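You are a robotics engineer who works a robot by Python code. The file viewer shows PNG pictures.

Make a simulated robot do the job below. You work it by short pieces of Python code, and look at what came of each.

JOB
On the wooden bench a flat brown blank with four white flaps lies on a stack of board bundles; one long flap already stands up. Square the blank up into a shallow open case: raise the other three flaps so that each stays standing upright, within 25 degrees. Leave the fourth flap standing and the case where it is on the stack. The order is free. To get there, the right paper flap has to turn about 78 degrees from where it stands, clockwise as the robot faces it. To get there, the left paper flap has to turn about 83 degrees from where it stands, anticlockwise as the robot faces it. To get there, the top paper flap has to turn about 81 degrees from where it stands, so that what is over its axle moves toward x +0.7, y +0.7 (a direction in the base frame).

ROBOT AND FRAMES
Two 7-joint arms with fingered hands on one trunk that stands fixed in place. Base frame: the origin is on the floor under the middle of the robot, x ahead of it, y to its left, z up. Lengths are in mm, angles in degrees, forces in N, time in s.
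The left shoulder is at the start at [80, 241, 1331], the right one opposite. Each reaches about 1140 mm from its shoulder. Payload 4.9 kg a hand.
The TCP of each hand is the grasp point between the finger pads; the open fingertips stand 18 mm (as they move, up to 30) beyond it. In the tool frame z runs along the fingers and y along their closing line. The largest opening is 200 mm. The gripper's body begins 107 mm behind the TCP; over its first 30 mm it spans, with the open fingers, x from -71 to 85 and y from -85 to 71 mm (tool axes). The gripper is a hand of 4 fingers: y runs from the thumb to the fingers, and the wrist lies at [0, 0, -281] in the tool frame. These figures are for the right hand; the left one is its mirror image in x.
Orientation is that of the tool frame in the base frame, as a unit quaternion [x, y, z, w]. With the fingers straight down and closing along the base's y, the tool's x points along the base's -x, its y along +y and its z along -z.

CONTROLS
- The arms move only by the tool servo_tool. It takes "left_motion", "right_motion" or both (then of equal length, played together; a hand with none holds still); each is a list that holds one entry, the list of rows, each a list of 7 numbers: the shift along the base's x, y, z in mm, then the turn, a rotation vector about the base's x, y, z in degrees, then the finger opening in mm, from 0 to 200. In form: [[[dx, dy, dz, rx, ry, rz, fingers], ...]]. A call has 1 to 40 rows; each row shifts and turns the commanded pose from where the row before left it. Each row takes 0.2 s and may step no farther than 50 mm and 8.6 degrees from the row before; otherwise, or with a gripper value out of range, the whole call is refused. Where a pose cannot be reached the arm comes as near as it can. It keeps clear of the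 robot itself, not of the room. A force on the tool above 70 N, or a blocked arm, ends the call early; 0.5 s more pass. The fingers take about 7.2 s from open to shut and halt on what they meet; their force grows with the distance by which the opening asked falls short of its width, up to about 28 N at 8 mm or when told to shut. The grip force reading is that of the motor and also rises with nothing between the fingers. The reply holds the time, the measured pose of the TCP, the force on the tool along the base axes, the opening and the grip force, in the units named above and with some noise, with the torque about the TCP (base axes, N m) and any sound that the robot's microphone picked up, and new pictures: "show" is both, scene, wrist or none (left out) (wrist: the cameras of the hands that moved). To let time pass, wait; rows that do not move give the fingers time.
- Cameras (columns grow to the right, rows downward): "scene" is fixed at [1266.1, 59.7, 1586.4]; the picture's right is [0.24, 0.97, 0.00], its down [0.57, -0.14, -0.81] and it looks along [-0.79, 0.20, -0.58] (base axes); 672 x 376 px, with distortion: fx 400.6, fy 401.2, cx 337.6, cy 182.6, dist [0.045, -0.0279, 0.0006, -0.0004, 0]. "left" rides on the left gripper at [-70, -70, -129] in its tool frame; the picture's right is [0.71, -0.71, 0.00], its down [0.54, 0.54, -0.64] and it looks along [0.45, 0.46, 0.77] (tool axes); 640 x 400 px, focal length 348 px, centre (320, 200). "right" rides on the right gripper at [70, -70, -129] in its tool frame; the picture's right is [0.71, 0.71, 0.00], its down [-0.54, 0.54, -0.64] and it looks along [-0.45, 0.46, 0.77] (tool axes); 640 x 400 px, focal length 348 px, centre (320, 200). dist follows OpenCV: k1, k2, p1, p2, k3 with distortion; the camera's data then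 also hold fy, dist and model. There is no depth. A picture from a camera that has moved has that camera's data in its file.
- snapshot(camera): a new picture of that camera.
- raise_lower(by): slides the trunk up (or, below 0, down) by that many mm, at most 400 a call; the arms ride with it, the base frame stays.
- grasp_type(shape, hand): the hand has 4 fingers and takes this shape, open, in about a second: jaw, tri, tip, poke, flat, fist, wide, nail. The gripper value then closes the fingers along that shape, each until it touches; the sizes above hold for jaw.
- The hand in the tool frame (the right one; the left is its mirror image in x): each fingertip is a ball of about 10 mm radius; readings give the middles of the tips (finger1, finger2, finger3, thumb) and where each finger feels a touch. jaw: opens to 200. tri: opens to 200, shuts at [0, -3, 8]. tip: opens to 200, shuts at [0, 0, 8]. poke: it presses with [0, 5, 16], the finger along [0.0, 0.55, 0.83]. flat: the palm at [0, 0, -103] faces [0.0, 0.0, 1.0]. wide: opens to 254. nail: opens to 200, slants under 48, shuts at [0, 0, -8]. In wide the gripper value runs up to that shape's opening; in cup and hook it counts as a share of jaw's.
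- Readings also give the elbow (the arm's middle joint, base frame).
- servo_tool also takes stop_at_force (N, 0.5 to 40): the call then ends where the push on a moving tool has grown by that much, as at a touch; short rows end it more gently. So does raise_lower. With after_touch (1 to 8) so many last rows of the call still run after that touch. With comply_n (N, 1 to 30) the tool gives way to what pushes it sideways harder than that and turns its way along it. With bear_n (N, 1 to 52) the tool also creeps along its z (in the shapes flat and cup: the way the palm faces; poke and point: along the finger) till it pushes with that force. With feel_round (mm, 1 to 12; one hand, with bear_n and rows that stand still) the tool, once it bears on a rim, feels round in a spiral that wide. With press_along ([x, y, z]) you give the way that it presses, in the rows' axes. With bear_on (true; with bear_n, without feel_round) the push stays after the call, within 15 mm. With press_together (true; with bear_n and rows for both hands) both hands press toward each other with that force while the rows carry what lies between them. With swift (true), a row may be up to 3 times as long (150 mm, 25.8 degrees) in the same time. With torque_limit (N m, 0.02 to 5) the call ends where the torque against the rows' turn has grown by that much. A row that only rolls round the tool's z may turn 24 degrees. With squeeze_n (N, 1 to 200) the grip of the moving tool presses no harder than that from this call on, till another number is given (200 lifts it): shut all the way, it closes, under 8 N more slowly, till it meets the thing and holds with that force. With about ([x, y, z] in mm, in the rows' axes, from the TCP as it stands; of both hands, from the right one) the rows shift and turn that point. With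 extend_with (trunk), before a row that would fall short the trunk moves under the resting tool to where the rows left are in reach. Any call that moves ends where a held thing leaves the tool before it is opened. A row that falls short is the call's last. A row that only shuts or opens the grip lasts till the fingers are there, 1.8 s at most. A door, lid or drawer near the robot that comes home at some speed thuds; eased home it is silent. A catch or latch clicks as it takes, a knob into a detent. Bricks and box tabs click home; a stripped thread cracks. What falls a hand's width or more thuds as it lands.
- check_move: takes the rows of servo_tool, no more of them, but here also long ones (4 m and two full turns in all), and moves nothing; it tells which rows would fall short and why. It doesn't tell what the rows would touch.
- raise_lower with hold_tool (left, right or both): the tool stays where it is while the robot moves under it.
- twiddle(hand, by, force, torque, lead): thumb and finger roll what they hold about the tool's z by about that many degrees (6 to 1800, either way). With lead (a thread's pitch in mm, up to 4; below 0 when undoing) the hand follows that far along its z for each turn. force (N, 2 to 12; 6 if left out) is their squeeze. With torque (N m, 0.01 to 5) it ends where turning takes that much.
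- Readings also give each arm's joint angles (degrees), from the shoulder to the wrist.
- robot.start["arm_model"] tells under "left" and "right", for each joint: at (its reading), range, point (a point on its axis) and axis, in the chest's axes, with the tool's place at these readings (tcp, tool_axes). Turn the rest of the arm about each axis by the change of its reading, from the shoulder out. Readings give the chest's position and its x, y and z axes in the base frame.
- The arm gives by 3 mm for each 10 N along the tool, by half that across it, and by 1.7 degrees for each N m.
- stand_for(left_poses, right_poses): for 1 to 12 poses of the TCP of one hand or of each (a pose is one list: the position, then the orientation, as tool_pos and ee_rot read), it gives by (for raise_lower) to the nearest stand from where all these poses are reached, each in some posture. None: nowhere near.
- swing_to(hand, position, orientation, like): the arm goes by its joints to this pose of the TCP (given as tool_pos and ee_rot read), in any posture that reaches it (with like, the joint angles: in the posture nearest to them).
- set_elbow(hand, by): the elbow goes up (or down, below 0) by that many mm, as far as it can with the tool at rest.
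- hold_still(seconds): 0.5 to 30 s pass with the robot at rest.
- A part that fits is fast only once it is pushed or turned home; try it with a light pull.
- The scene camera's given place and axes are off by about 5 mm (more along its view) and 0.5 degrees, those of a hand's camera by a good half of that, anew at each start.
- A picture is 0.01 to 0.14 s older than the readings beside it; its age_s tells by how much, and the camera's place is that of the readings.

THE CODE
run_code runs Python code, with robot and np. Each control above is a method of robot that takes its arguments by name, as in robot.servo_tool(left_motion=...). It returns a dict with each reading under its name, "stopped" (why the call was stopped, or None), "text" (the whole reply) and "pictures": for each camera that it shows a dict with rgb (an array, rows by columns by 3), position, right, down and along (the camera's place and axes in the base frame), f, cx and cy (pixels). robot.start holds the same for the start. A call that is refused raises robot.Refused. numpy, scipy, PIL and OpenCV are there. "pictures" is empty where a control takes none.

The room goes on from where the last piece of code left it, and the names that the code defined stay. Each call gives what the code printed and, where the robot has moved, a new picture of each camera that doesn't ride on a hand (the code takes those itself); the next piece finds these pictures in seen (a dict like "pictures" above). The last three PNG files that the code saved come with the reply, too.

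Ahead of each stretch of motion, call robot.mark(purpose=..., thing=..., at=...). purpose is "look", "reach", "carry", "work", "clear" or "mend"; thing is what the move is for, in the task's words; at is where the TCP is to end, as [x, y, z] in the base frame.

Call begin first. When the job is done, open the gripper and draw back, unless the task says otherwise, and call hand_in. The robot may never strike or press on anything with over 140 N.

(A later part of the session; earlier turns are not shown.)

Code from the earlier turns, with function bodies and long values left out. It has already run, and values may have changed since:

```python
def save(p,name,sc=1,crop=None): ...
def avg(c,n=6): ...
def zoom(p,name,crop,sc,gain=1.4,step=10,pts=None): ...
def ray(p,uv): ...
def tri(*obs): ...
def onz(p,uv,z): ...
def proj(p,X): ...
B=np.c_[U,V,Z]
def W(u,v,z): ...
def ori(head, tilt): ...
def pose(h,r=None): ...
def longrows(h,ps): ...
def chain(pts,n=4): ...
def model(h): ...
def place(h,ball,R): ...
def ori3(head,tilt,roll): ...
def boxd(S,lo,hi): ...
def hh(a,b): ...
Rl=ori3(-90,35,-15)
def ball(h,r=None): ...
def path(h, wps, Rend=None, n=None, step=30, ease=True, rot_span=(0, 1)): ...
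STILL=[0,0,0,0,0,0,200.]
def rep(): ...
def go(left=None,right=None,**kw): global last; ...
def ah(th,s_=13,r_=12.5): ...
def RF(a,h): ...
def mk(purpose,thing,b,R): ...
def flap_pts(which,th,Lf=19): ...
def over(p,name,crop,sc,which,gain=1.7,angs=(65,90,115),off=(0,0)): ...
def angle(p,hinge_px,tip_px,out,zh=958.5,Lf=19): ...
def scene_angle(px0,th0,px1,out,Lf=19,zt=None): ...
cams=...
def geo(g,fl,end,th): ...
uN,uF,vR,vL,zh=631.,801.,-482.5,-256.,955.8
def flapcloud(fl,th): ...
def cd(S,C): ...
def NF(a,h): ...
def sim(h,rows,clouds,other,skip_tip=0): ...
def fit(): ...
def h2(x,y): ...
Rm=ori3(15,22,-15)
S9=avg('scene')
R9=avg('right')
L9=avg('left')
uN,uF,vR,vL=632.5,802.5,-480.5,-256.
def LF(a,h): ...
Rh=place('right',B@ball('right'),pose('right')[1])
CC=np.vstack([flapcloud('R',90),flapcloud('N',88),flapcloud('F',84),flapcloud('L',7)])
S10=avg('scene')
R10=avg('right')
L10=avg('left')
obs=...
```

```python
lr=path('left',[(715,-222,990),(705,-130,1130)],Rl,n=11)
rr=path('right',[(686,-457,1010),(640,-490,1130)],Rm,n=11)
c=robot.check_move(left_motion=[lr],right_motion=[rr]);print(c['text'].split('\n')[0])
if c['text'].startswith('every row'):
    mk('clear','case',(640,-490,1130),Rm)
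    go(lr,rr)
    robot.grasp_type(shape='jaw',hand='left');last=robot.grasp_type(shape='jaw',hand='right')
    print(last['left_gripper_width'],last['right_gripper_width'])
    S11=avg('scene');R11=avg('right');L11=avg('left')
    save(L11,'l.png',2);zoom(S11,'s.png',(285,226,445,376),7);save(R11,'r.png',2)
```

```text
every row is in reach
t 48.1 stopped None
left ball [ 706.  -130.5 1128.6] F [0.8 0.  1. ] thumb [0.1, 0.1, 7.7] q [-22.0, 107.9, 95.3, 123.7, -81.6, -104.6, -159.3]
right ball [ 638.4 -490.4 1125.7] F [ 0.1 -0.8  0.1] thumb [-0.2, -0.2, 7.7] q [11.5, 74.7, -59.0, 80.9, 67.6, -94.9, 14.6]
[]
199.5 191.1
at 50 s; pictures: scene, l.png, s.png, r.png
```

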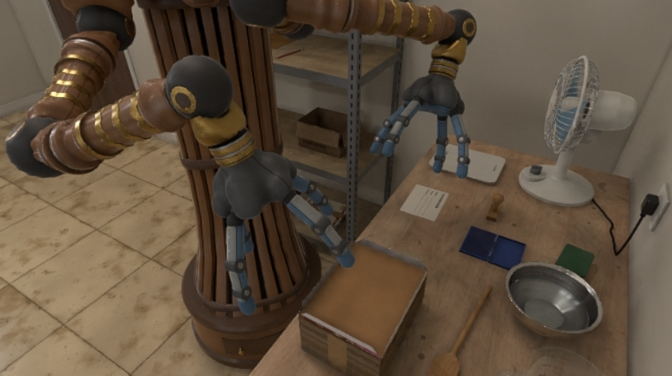

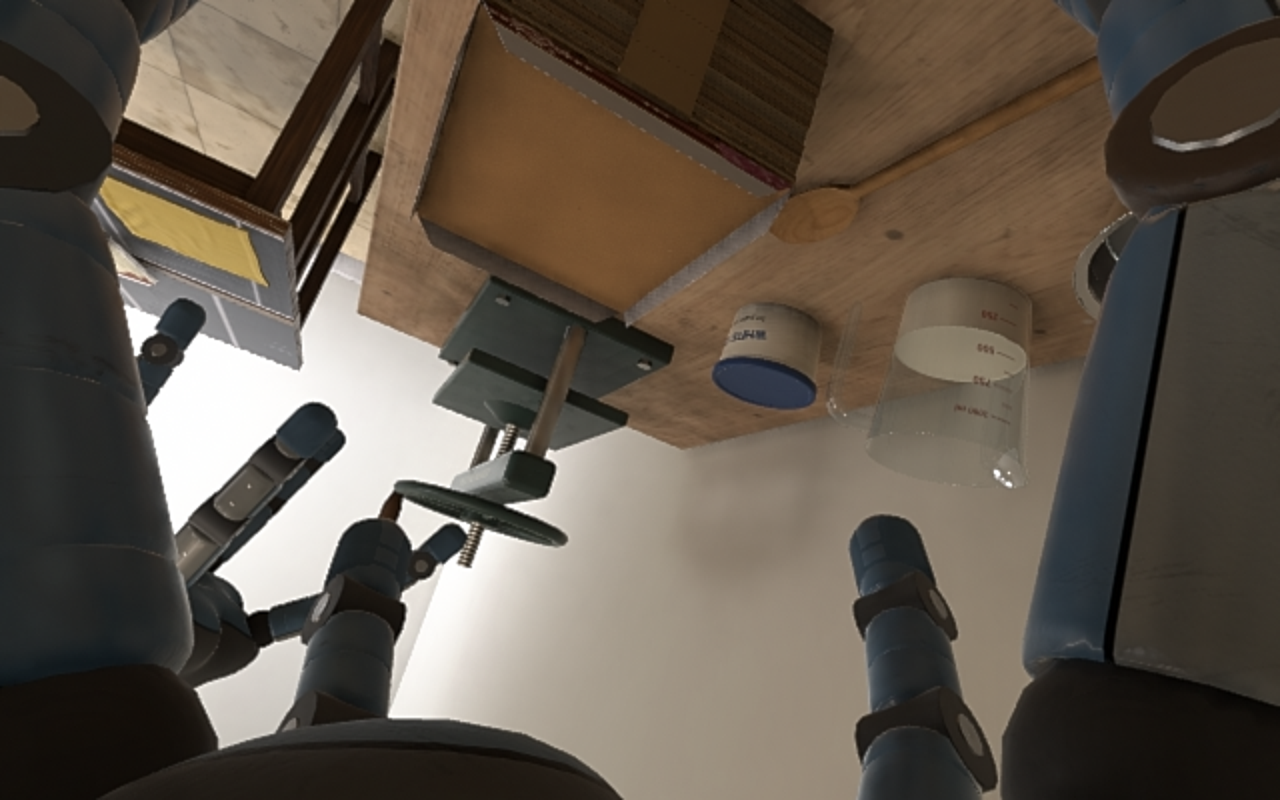

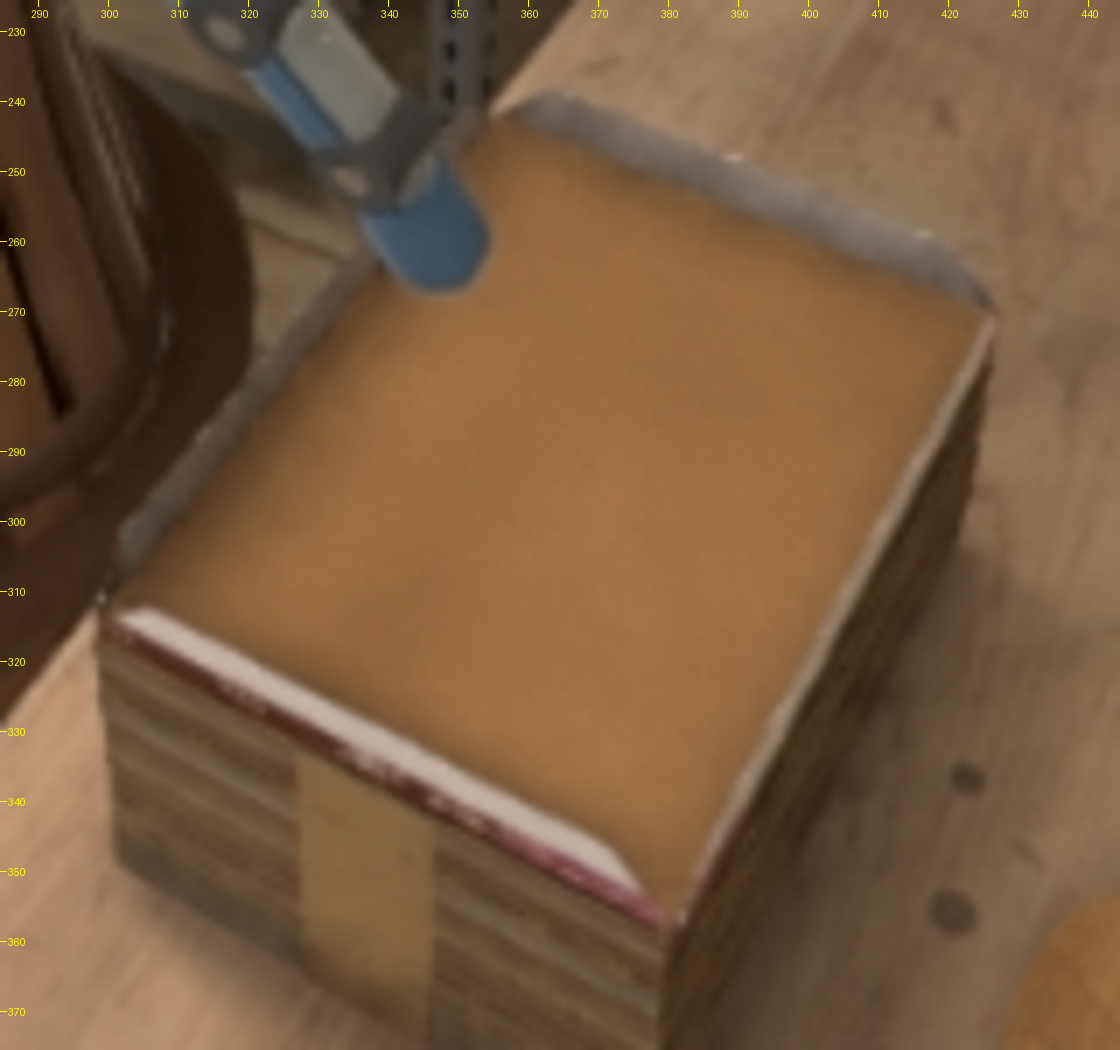

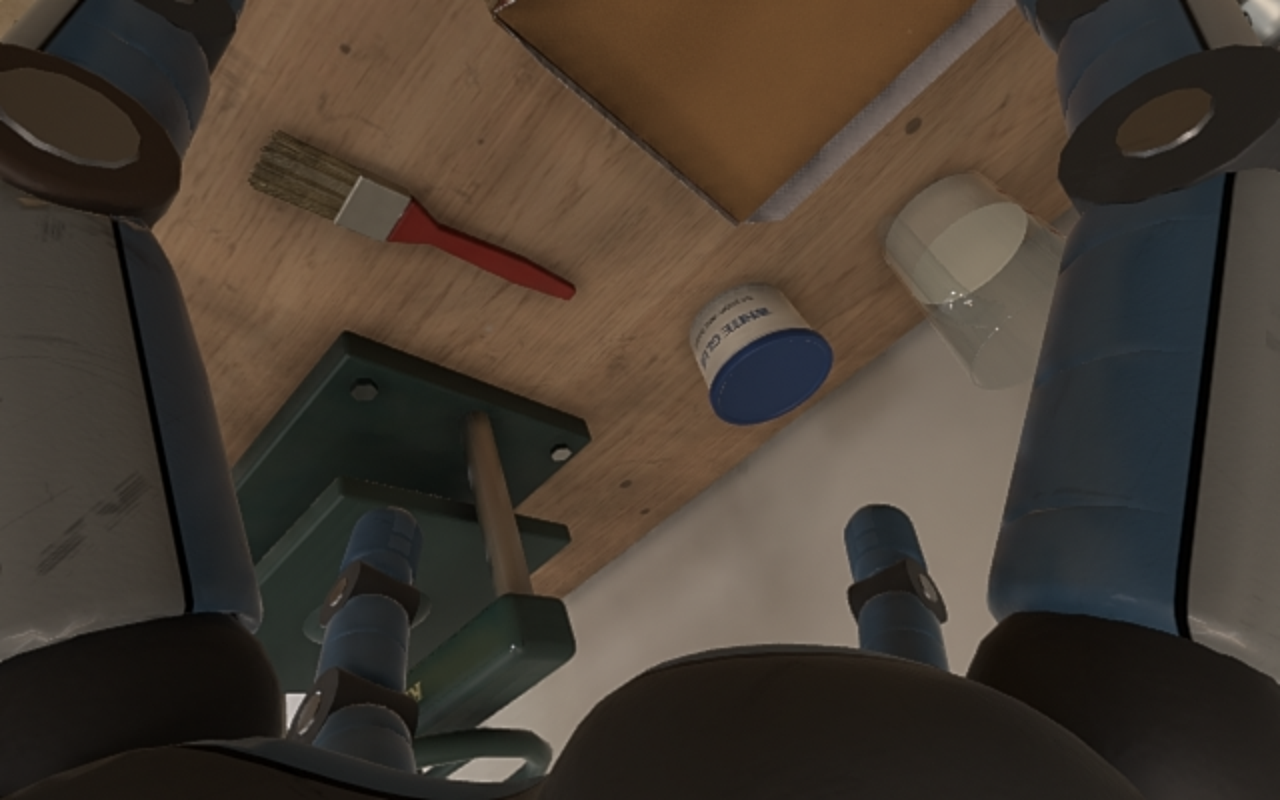

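```python
cams.update(S11=(S11,'S'),L11=(L11,'L'))
obs+=[('S11','L',0,'Lend',(363.3,238.3),.5),('S11','L',1,'Lend',(420.3,260.8),.6),('L11','L',0,'hinge',h2(484,2),1.5),('L11','L',1,'hinge',h2(790,186),1),('L11','L',0,'Lend',h2(505,51),1),('L11','L',1,'Lend',h2(757,197),1),
('L11','R',1,'Rend',h2(594,321),1),('L11','R',0,'Rend',h2(432,245),1),('L11','F',0,'Fend',h2(627,327),1),('S11','F',0,'Fend',(386.8,343.5),.8),('S11','R',1,'Rend',(371.8,346.8),.5),('S11','R',0,'Rend',(305.7,312.2),.5),('S11','N',0,'Nend',(302.2,301),.8),('L11','N',0,'Nend',h2(412,217),1)]
sol=fit()
```

```text
cost 52.4 180
un,uf,vr,vl,zh,yaw,Lf,c [ 633.   802.7 -480.3 -256.4  955.7    0.1   19.    17.7] [1.1 1.2 1.2 1.6 0.4 0.2 0.2 0.2]
{'Fend': (84.2, 3.2), 'Lend': (84.6, 2.7), 'Nend': (85.6, 3.4), 'Rend': (89.3, 2.2), 'f': (83.6, 1.2), 'l10': (83.3, 2.7), 'n6': (70.2, 2.1), 'n7': (87.2, 1.6), 'n8': (88.0, 1.1), 'r2': (82.3, 1.6), 'r3': (114.6, 2.1), 'r4': (113.1, 1.6), 'r8': (102.9, 1.5), 'r9': (90.1, 1.8)}
worst [(('L4', 'R', 1, 'top'), -2.6), (('L1', 'R', 1, 'top'), -2.4), (('L11', 'N', 0, 'Nend'), 2.2), (('R0', 'R', 0, 12), 2.0)]
at 50 s; pictures: none, as the robot has not moved
```

Request:
hand_in()

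```text
Handed in.
```

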